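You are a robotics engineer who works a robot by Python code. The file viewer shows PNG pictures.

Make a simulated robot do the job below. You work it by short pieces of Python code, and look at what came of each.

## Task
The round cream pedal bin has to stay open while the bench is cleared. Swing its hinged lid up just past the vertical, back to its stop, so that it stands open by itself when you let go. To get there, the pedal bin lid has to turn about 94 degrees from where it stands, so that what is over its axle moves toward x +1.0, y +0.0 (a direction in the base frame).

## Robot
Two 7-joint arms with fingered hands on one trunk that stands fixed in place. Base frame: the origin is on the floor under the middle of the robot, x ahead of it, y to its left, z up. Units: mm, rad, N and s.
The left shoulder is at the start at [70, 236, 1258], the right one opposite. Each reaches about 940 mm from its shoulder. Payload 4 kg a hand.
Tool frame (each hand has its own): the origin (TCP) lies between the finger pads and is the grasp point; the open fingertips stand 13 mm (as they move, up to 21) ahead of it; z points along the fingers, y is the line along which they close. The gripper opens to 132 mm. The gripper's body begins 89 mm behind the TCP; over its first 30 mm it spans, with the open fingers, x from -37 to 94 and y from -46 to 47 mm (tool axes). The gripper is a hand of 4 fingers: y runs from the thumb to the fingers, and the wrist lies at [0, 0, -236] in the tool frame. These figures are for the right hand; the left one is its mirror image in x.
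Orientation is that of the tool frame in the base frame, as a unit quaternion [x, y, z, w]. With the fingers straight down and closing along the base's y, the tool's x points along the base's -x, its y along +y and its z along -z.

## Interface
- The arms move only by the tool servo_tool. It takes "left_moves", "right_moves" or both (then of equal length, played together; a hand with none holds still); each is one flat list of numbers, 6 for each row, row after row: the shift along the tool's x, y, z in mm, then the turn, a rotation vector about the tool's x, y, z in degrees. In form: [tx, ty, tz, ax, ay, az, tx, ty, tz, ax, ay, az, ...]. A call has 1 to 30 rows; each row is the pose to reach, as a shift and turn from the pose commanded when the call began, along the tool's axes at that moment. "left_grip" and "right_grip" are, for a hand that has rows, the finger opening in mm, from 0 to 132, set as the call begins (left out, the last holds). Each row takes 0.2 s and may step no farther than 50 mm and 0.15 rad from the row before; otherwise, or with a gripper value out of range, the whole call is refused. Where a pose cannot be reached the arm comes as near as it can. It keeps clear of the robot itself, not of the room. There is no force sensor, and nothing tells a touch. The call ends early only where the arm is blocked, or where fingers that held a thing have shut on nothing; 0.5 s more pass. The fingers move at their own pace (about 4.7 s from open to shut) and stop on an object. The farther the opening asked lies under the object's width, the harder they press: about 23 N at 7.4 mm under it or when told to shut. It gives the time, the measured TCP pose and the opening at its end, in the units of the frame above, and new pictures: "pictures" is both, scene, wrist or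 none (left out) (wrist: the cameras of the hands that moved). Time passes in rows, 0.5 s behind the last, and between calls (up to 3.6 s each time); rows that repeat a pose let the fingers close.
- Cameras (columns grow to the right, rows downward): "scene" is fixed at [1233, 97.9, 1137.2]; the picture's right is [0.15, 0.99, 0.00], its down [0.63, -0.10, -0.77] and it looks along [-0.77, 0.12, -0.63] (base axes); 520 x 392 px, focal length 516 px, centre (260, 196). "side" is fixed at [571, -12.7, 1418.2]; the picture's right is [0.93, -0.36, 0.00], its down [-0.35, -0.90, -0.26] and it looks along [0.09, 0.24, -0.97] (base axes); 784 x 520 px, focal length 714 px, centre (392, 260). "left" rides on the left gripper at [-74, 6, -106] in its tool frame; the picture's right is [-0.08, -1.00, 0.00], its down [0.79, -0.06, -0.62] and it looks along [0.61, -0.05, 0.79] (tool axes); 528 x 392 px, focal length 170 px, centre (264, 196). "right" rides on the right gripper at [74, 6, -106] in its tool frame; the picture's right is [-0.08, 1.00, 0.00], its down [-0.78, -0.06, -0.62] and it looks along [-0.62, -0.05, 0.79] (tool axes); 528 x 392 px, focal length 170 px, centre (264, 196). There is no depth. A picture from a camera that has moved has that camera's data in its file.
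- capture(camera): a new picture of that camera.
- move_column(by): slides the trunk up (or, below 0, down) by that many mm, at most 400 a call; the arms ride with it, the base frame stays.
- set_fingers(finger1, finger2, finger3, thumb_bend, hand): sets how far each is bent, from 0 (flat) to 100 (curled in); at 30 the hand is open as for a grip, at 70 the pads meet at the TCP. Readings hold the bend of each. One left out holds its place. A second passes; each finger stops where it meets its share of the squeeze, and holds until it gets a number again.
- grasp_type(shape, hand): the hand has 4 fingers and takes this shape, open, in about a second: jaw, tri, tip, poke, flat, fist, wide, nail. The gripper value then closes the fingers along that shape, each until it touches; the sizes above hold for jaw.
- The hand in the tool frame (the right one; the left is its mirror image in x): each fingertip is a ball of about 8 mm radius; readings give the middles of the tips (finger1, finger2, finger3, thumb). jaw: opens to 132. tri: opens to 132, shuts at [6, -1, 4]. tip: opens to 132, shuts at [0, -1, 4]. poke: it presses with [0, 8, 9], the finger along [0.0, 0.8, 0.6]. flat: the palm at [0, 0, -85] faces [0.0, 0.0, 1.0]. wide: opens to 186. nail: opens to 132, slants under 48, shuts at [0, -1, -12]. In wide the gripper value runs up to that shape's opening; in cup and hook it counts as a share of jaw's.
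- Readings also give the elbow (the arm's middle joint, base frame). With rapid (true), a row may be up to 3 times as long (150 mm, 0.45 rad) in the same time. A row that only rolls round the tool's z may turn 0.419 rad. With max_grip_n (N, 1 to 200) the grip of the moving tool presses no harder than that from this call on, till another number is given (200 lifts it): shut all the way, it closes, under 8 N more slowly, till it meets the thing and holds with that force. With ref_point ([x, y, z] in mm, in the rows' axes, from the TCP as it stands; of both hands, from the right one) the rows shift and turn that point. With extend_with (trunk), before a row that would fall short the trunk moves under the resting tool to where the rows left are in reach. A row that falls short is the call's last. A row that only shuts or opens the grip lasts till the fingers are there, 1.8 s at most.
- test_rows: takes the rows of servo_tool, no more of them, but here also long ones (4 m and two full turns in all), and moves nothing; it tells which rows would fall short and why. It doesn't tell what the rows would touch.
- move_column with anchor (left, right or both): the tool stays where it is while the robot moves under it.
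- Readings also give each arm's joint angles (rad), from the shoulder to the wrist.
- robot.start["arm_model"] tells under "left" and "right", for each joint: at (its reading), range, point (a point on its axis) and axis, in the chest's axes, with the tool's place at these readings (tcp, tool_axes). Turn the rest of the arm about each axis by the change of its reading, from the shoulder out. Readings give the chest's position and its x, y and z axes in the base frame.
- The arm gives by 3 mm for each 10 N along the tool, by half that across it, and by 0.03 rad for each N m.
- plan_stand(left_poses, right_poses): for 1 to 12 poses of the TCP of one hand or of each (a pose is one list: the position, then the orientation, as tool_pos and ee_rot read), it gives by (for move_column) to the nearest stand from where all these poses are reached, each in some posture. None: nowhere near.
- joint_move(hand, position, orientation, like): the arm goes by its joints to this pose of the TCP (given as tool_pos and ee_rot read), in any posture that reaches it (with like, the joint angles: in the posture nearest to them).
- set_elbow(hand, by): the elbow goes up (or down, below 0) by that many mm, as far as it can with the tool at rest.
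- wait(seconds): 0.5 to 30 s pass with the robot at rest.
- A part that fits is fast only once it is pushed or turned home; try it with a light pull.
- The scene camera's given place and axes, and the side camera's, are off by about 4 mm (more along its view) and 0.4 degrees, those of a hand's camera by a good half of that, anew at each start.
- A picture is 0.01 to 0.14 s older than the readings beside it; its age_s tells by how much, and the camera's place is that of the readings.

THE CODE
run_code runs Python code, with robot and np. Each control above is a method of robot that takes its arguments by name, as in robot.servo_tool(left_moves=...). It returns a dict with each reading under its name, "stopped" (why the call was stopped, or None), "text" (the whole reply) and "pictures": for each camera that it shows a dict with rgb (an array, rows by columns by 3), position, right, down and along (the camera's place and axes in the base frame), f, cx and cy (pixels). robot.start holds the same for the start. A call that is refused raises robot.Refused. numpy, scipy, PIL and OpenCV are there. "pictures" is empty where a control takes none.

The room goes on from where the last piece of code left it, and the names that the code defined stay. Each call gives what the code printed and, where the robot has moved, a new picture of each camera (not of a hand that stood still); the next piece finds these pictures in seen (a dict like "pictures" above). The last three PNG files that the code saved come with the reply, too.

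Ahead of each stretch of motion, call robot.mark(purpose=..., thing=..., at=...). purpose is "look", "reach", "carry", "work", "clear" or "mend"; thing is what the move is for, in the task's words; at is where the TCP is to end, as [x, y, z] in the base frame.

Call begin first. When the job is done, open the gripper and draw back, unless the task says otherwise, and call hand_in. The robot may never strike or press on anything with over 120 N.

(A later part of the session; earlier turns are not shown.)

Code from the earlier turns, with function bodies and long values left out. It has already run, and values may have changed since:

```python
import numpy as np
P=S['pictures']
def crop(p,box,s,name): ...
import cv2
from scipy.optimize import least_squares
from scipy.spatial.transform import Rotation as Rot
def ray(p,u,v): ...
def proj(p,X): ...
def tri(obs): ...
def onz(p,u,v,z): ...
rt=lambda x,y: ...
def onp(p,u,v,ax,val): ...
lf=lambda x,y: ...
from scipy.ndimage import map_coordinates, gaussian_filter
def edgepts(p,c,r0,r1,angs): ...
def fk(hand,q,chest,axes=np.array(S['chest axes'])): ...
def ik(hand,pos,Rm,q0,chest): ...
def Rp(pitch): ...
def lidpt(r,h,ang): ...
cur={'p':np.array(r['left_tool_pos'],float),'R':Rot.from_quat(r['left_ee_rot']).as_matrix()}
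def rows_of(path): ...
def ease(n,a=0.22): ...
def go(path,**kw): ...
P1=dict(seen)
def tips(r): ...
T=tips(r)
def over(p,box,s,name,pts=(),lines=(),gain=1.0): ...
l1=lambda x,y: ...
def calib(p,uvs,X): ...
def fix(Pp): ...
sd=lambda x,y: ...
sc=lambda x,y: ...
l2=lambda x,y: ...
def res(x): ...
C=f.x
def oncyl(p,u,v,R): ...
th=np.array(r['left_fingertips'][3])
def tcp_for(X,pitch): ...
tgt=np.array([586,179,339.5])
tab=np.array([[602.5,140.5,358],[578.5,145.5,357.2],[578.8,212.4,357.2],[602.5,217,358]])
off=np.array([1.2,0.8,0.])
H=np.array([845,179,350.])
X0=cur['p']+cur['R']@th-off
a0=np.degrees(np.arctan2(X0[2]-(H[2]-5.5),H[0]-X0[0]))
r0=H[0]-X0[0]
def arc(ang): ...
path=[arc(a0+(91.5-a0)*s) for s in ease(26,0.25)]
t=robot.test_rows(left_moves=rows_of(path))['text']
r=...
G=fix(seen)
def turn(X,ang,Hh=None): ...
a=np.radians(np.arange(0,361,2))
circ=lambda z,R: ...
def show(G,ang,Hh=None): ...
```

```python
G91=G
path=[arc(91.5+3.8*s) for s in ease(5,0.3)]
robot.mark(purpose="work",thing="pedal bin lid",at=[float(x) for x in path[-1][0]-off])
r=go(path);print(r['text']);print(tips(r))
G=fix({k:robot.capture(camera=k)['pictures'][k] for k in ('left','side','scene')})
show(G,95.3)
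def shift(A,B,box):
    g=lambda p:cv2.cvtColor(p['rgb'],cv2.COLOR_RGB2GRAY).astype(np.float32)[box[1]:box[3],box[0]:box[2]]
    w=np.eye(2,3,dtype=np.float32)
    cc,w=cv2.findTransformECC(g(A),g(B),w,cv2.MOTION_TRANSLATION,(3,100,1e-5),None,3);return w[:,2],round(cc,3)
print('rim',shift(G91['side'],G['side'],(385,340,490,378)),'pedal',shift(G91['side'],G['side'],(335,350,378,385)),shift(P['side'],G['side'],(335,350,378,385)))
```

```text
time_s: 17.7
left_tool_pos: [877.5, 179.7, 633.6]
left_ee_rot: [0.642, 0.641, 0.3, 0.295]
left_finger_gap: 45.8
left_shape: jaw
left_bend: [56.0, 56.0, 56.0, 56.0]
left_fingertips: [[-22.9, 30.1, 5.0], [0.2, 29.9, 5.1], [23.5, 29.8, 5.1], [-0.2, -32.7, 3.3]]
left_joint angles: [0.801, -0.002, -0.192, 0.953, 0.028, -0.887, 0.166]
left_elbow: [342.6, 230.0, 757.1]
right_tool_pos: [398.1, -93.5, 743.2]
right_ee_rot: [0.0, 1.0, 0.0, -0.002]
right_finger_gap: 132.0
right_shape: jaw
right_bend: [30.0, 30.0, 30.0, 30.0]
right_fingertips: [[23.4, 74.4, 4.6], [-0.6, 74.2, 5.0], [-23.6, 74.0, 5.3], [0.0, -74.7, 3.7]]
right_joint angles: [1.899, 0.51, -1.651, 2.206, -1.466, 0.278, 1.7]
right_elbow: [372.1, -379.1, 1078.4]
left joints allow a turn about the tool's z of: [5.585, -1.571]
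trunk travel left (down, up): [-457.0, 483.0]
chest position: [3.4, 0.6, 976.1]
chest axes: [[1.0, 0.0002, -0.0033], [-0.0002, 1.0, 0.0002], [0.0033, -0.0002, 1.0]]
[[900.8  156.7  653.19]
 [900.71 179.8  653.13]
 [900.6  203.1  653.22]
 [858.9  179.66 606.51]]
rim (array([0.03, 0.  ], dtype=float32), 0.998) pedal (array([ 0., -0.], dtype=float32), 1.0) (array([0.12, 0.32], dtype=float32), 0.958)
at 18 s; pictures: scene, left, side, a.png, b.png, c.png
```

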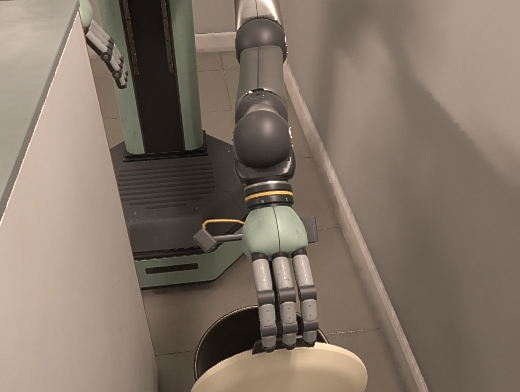

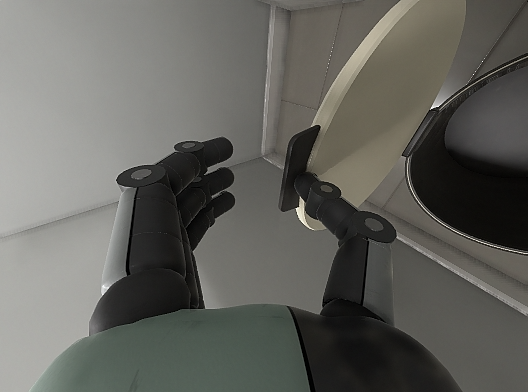

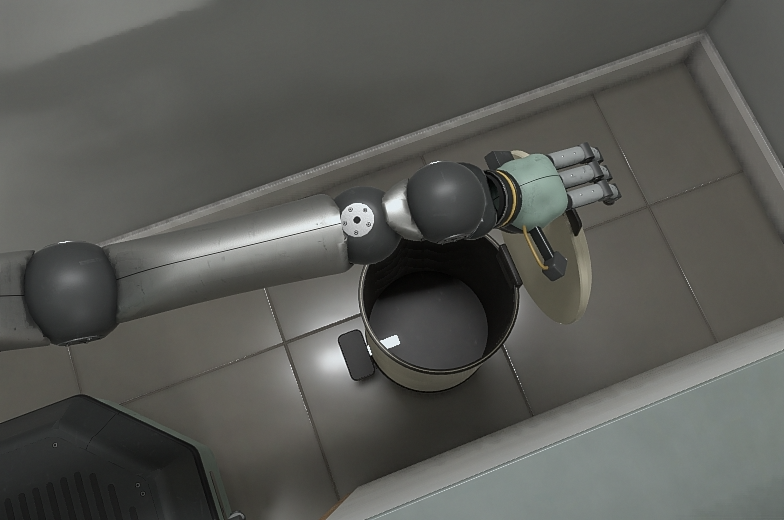

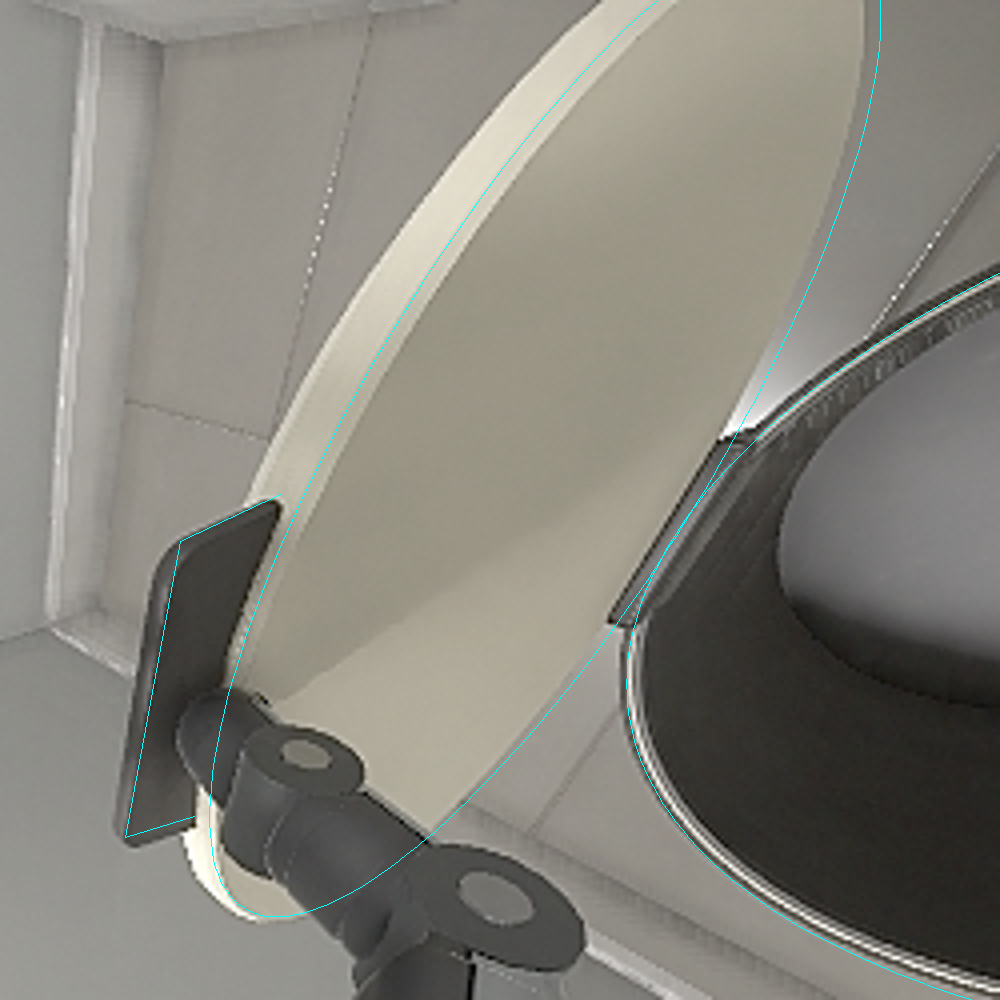

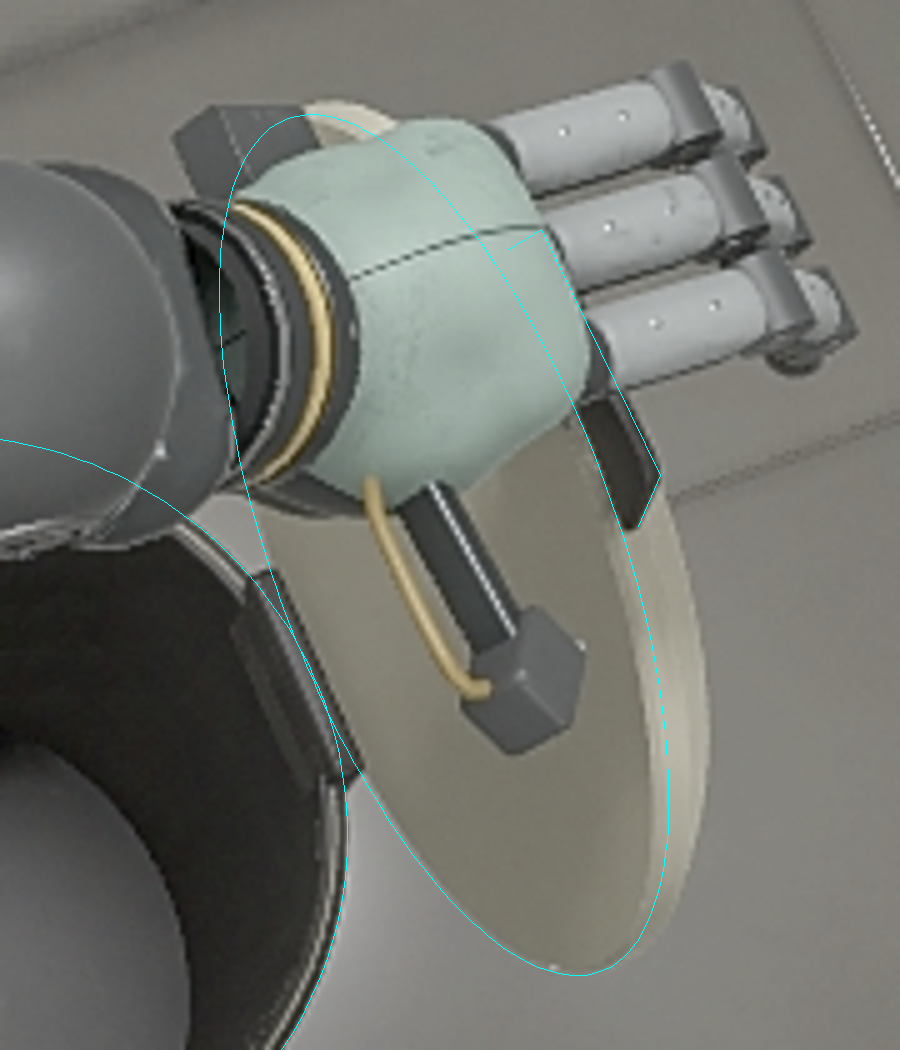

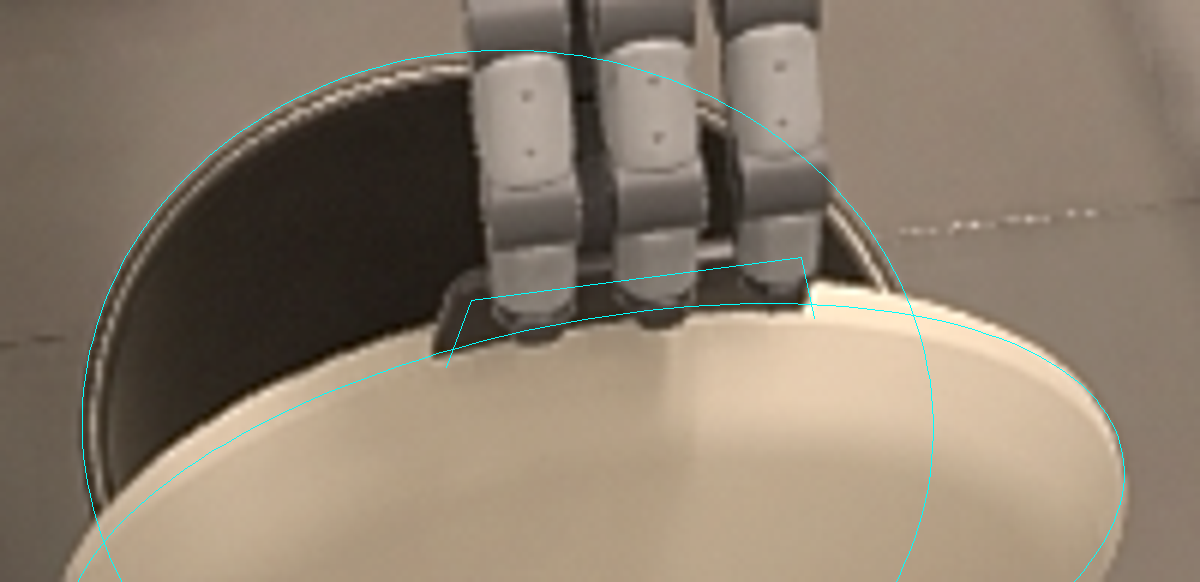

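```python
G95=G
def snap(p,guess,w=2.0,sign=0):
    g=p['rgb'].astype(float);g=g[...,0]+g[...,1]-0.8*g[...,2]
    guess=np.array(guess,float);out=[]
    tg=np.gradient(guess,axis=0);n=np.c_[tg[:,1],-tg[:,0]];n/=np.linalg.norm(n,axis=1)[:,None]
    for c,nn in zip(guess,n):
        s=np.arange(-w-2,w+2,0.1);tt=np.array([-nn[1],nn[0]])
        v=sum(map_coordinates(g,[c[1]+s*nn[1]+k*tt[1]-.5,c[0]+s*nn[0]+k*tt[0]-.5],order=3,mode='nearest') for k in (-1,0,1))
        d=np.abs(np.gradient(gaussian_filter(v,4)));d[np.abs(s)>w]=0
        out.append(c+s[np.argmax(d)]*nn)
    return np.array(out)
L1=snap(G['left'],np.array([(864,20),(860,90),(845,160),(820,235),(785,315),(745,395)])/4+[250,0])
L2=snap(G['left'],np.array([(590,650),(550,703),(505,757),(460,803)])/4+[250,0])
L3=snap(G['left'],np.array([(660,22),(590,82),(520,160),(440,268),(370,385),(320,485),(280,580)])/4+[250,0])
S1=snap(G['side'],np.array([(620,600),(637,680),(648,770),(648,860),(635,925),(605,965)])/5+[450,130],1.5)
S2=snap(G['side'],np.array([(530,960),(480,925),(435,875),(390,810)])/5+[450,130],1.5)
EL=np.vstack([L1,L2,L3]);ES=np.vstack([S1,S2])
def cres(x,sets,R=None):
    ang=np.radians(x[3]);n=np.array([np.sin(ang),0,np.cos(ang)]);u=np.array([np.cos(ang),0,-np.sin(ang)])
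    aa=np.linspace(0,2*np.pi,2000);Rr=x[4] if R is None else R
    c=x[:3]+Rr*(np.outer(np.cos(aa),u)+np.outer(np.sin(aa),[0,1,0]));out=[]
    for p,E in sets:
        uv=proj(p,c);tg=np.gradient(uv,axis=0);nn=np.c_[tg[:,1],-tg[:,0]];nn/=np.linalg.norm(nn,axis=1)[:,None]
        for e in E:
            i=np.argmin(((uv-e)**2).sum(1));out.append((e-uv[i])@nn[i])
    return np.array(out)
f=least_squares(cres,[855,178,473,94,124],args=([(G['left'],EL),(G['side'],ES)],),loss='soft_l1',diff_step=1e-4);print(f.x,f.fun.std())
f=least_squares(cres,[855,178,473,94],args=([(G['left'],EL)],124.4),loss='soft_l1',diff_step=1e-4);print(f.x,f.fun.std())
Xr,e=tri([(G['left'],250+281/4,503/4),(G['side'],450+627/5,130+531/5)]);print('root under',Xr,e)
Xr,e=tri([(G['left'],250+270/4,496/4),(G['side'],450+640/5,130+527/5),(G['scene'],180+434/6,295+362/6)]);print('root top',Xr,e)
print(path[-1][0]-off)
```

```text
[857.38 184.93 468.5   93.25 130.08] 0.747574462056574
[857.47 179.98 470.32  93.96] 0.16825647446737385
root under [864.6  138.73 601.45] [array([-0. , -0.3]), array([-0.1, -0.1])]
root top [871.17 139.4  593.93] [array([ 0.9, -1.5]), array([0.5, 0.1]), array([ 1.1, -0.5])]
[880.65 179.72 632.42]
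at 18 s; pictures: none, as the robot has not moved
```

```python
def tshift(A,B,box,m=20):
    g=lambda p:cv2.resize(cv2.cvtColor(p['rgb'],cv2.COLOR_RGB2GRAY).astype(np.float32),None,fx=8,fy=8,interpolation=cv2.INTER_CUBIC)
    a_,b_=g(A),g(B);x0,y0,x1,y1=[8*v for v in box];M=8*m
    s=cv2.matchTemplate(b_[y0-M:y1+M,x0-M:x1+M],a_[y0:y1,x0:x1],cv2.TM_CCOEFF_NORMED);_,mx,_,l=cv2.minMaxLoc(s);return (np.array(l)-M)/8,round(mx,3)
print('scene tab root +y',tshift(G91['scene'],G95['scene'],(304,334,322,343)),proj(G['scene'],turn(tab[3],95.3))-proj(G['scene'],turn(tab[3],91.5)))
print('scene tab root -y',tshift(G91['scene'],G95['scene'],(243,338,260,350)),proj(G['scene'],turn(tab[0],95.3))-proj(G['scene'],turn(tab[0],91.5)))
print('side tab root',tshift(G91['side'],G95['side'],(556,226,573,245)),proj(G['side'],turn(tab[0],95.3))-proj(G['side'],turn(tab[0],91.5)))
fp=lambda a_:arc(a_)[0]+arc(a_)[1]@[0,50,-20]
print('side fingers',tshift(G91['side'],G95['side'],(555,150,605,205)),proj(G['side'],fp(95.3))-proj(G['side'],fp(91.5)))
print('left tab',tshift(G91['left'],G95['left'],(283,120,322,160)))
print('left thumb vs free',tshift(P1['left'],G91['left'],(310,182,338,198)),tshift(P1['left'],G95['left'],(310,182,338,198)))
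```

```text
scene tab root +y (array([ 3.38, 10.  ]), 0.964) [ 2.92 11.64]
scene tab root -y (array([ 1.5, 10. ]), 0.984) [ 1.86 11.95]
side tab root (array([11.  , -3.88]), 0.926) [11.74 -4.21]
side fingers (array([13.75, -5.12]), 0.959) [14.4 -5.1]
left tab (array([ 1.5 , -0.38]), 0.955)
left thumb vs free (array([0.12, 0.12]), 0.976) (array([1.25, 0.12]), 0.95)
at 18 s; pictures: none, as the robot has not moved
```

```python
pe=np.array([680,190,720.]);p0=cur['p'].copy()
path=[(p0+(pe-p0)*s,cur['R']) for s in ease(13,0.3)]
t=robot.test_rows(left_moves=rows_of(path))['text'];print(t)
if t.startswith('every row'):
    robot.mark(purpose="clear",thing="pedal bin lid",at=[float(x) for x in pe])
    r=go(path,left_grip=132);print(r['text'])
    G=fix({k:robot.capture(camera=k)['pictures'][k] for k in ('left','side','scene')})
    show(G,94,np.array([845.9,179,347]))
    print(tshift(G95['scene'],G['scene'],(244,348,260,360)),tshift(G95['side'],G['side'],(560,280,598,326)))
    print('rim',shift(G91['side'],G['side'],(385,340,490,378)))
```

```text
every row is in reach
left fingertips at the last pose, as now bent (base frame): [[702.0, 166.0, 740.0], [702.0, 189.0, 740.0], [702.0, 212.0, 740.0], [660.0, 189.0, 693.0]]
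time_s: 20.6
left_tool_pos: [678.3, 188.1, 721.3]
left_ee_rot: [0.641, 0.641, 0.3, 0.297]
left_finger_gap: 131.9
left_shape: jaw
left_bend: [30.0, 30.0, 30.0, 30.0]
left_fingertips: [[-23.0, 74.0, 5.4], [0.4, 74.2, 6.5], [23.1, 73.9, 5.8], [0.0, -75.5, 3.8]]
left_joint angles: [0.347, 0.124, -0.227, 1.979, 0.084, -1.44, 0.171]
left_elbow: [215.3, 272.8, 663.7]
right_tool_pos: [398.9, -93.5, 742.9]
right_ee_rot: [0.0, 1.0, 0.0, -0.002]
right_finger_gap: 132.0
right_shape: jaw
right_bend: [30.0, 30.0, 30.0, 30.0]
right_fingertips: [[23.4, 74.4, 4.6], [-0.6, 74.2, 5.0], [-23.6, 74.0, 5.3], [0.0, -74.7, 3.7]]
right_joint angles: [1.899, 0.51, -1.651, 2.203, -1.466, 0.278, 1.696]
right_elbow: [372.3, -378.7, 1078.1]
left joints allow a turn about the tool's z of: [5.236, -2.793]
trunk travel left (down, up): [-457.0, 483.0]
chest position: [3.4, 0.8, 976.1]
chest axes: [[1.0, 0.0, -0.0033], [0.0, 1.0, 0.0], [0.0033, 0.0, 1.0]]
(array([ 0.12, -0.25]), 0.986) (array([-0.12, -0.12]), 0.911)
rim (array([-0.17, -0.04], dtype=float32), 0.935)
at 21 s; pictures: scene, left, side, a.png, b.png, c.png
```

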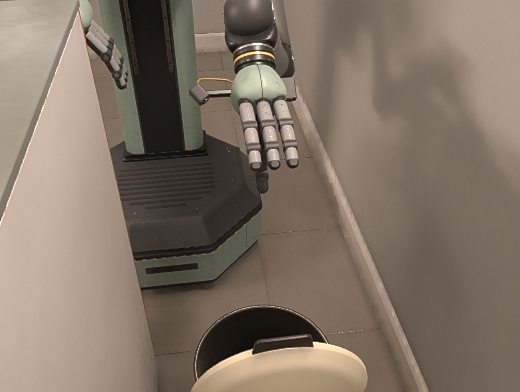

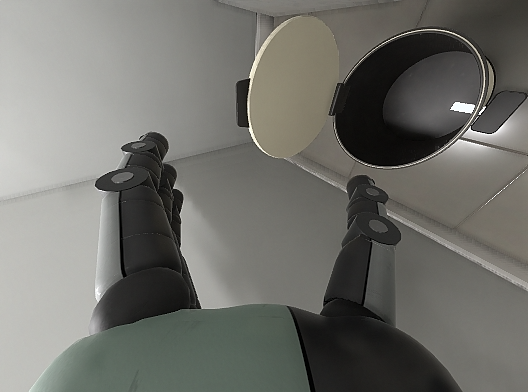

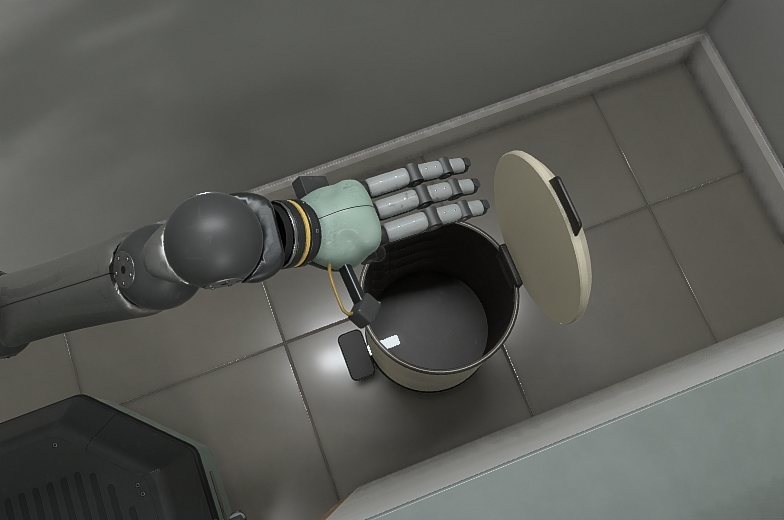

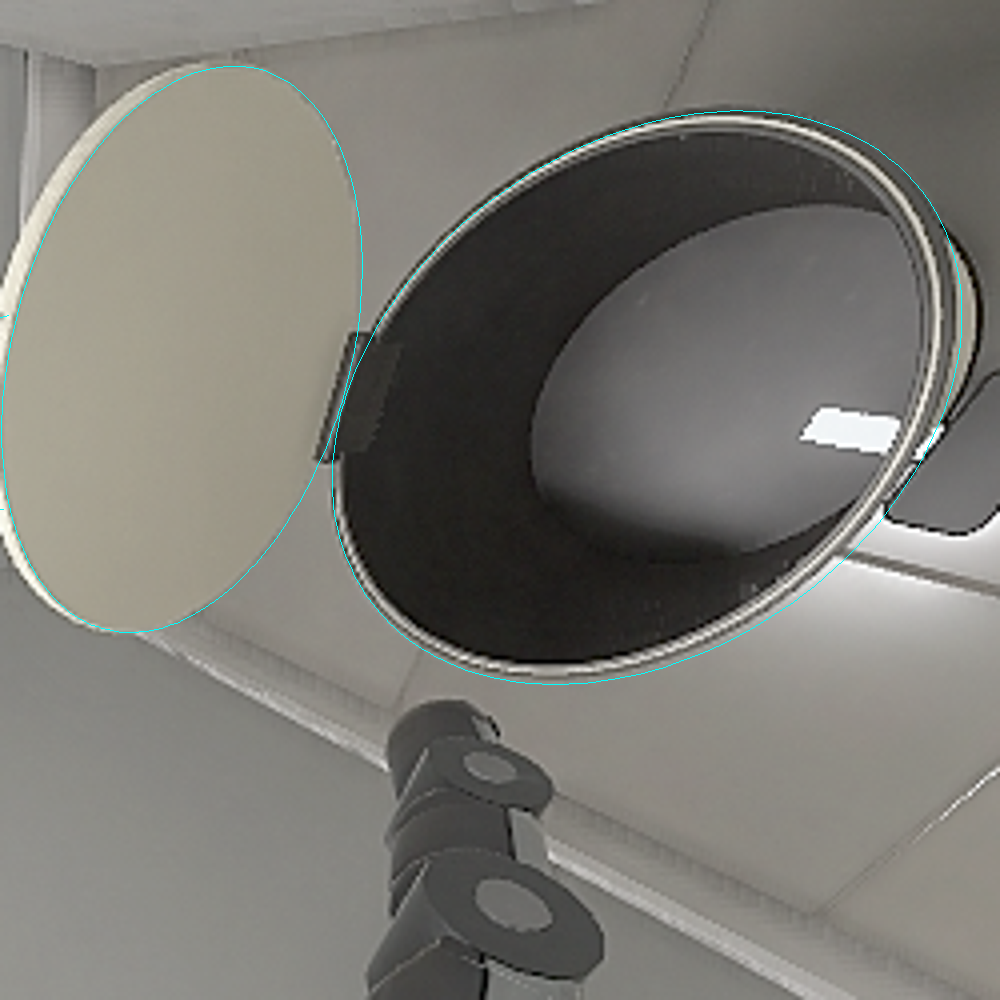

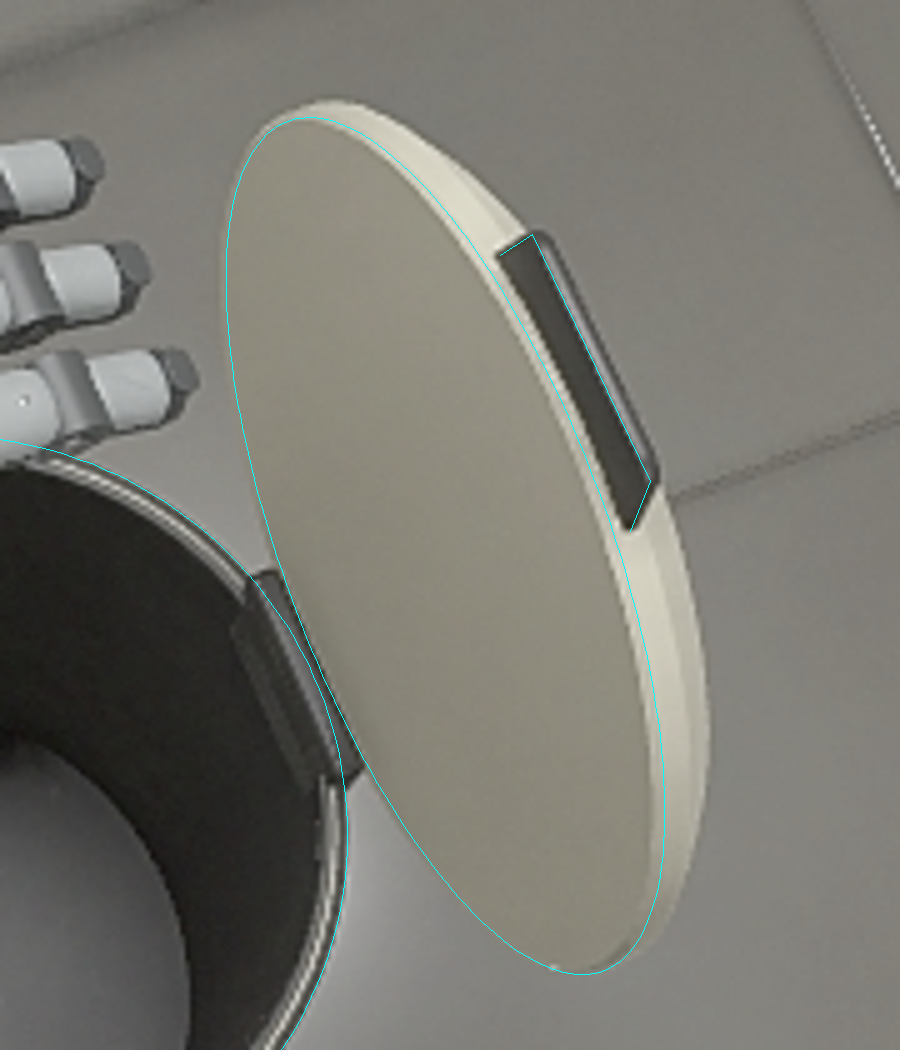

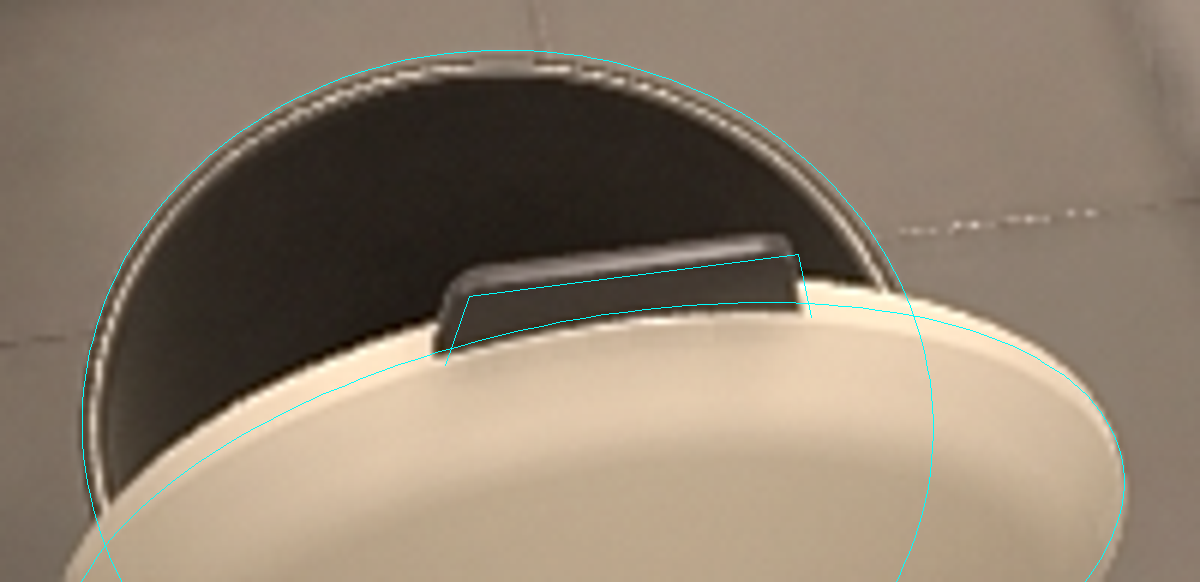

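Request:
hand_in()

```text
Handed in.
```

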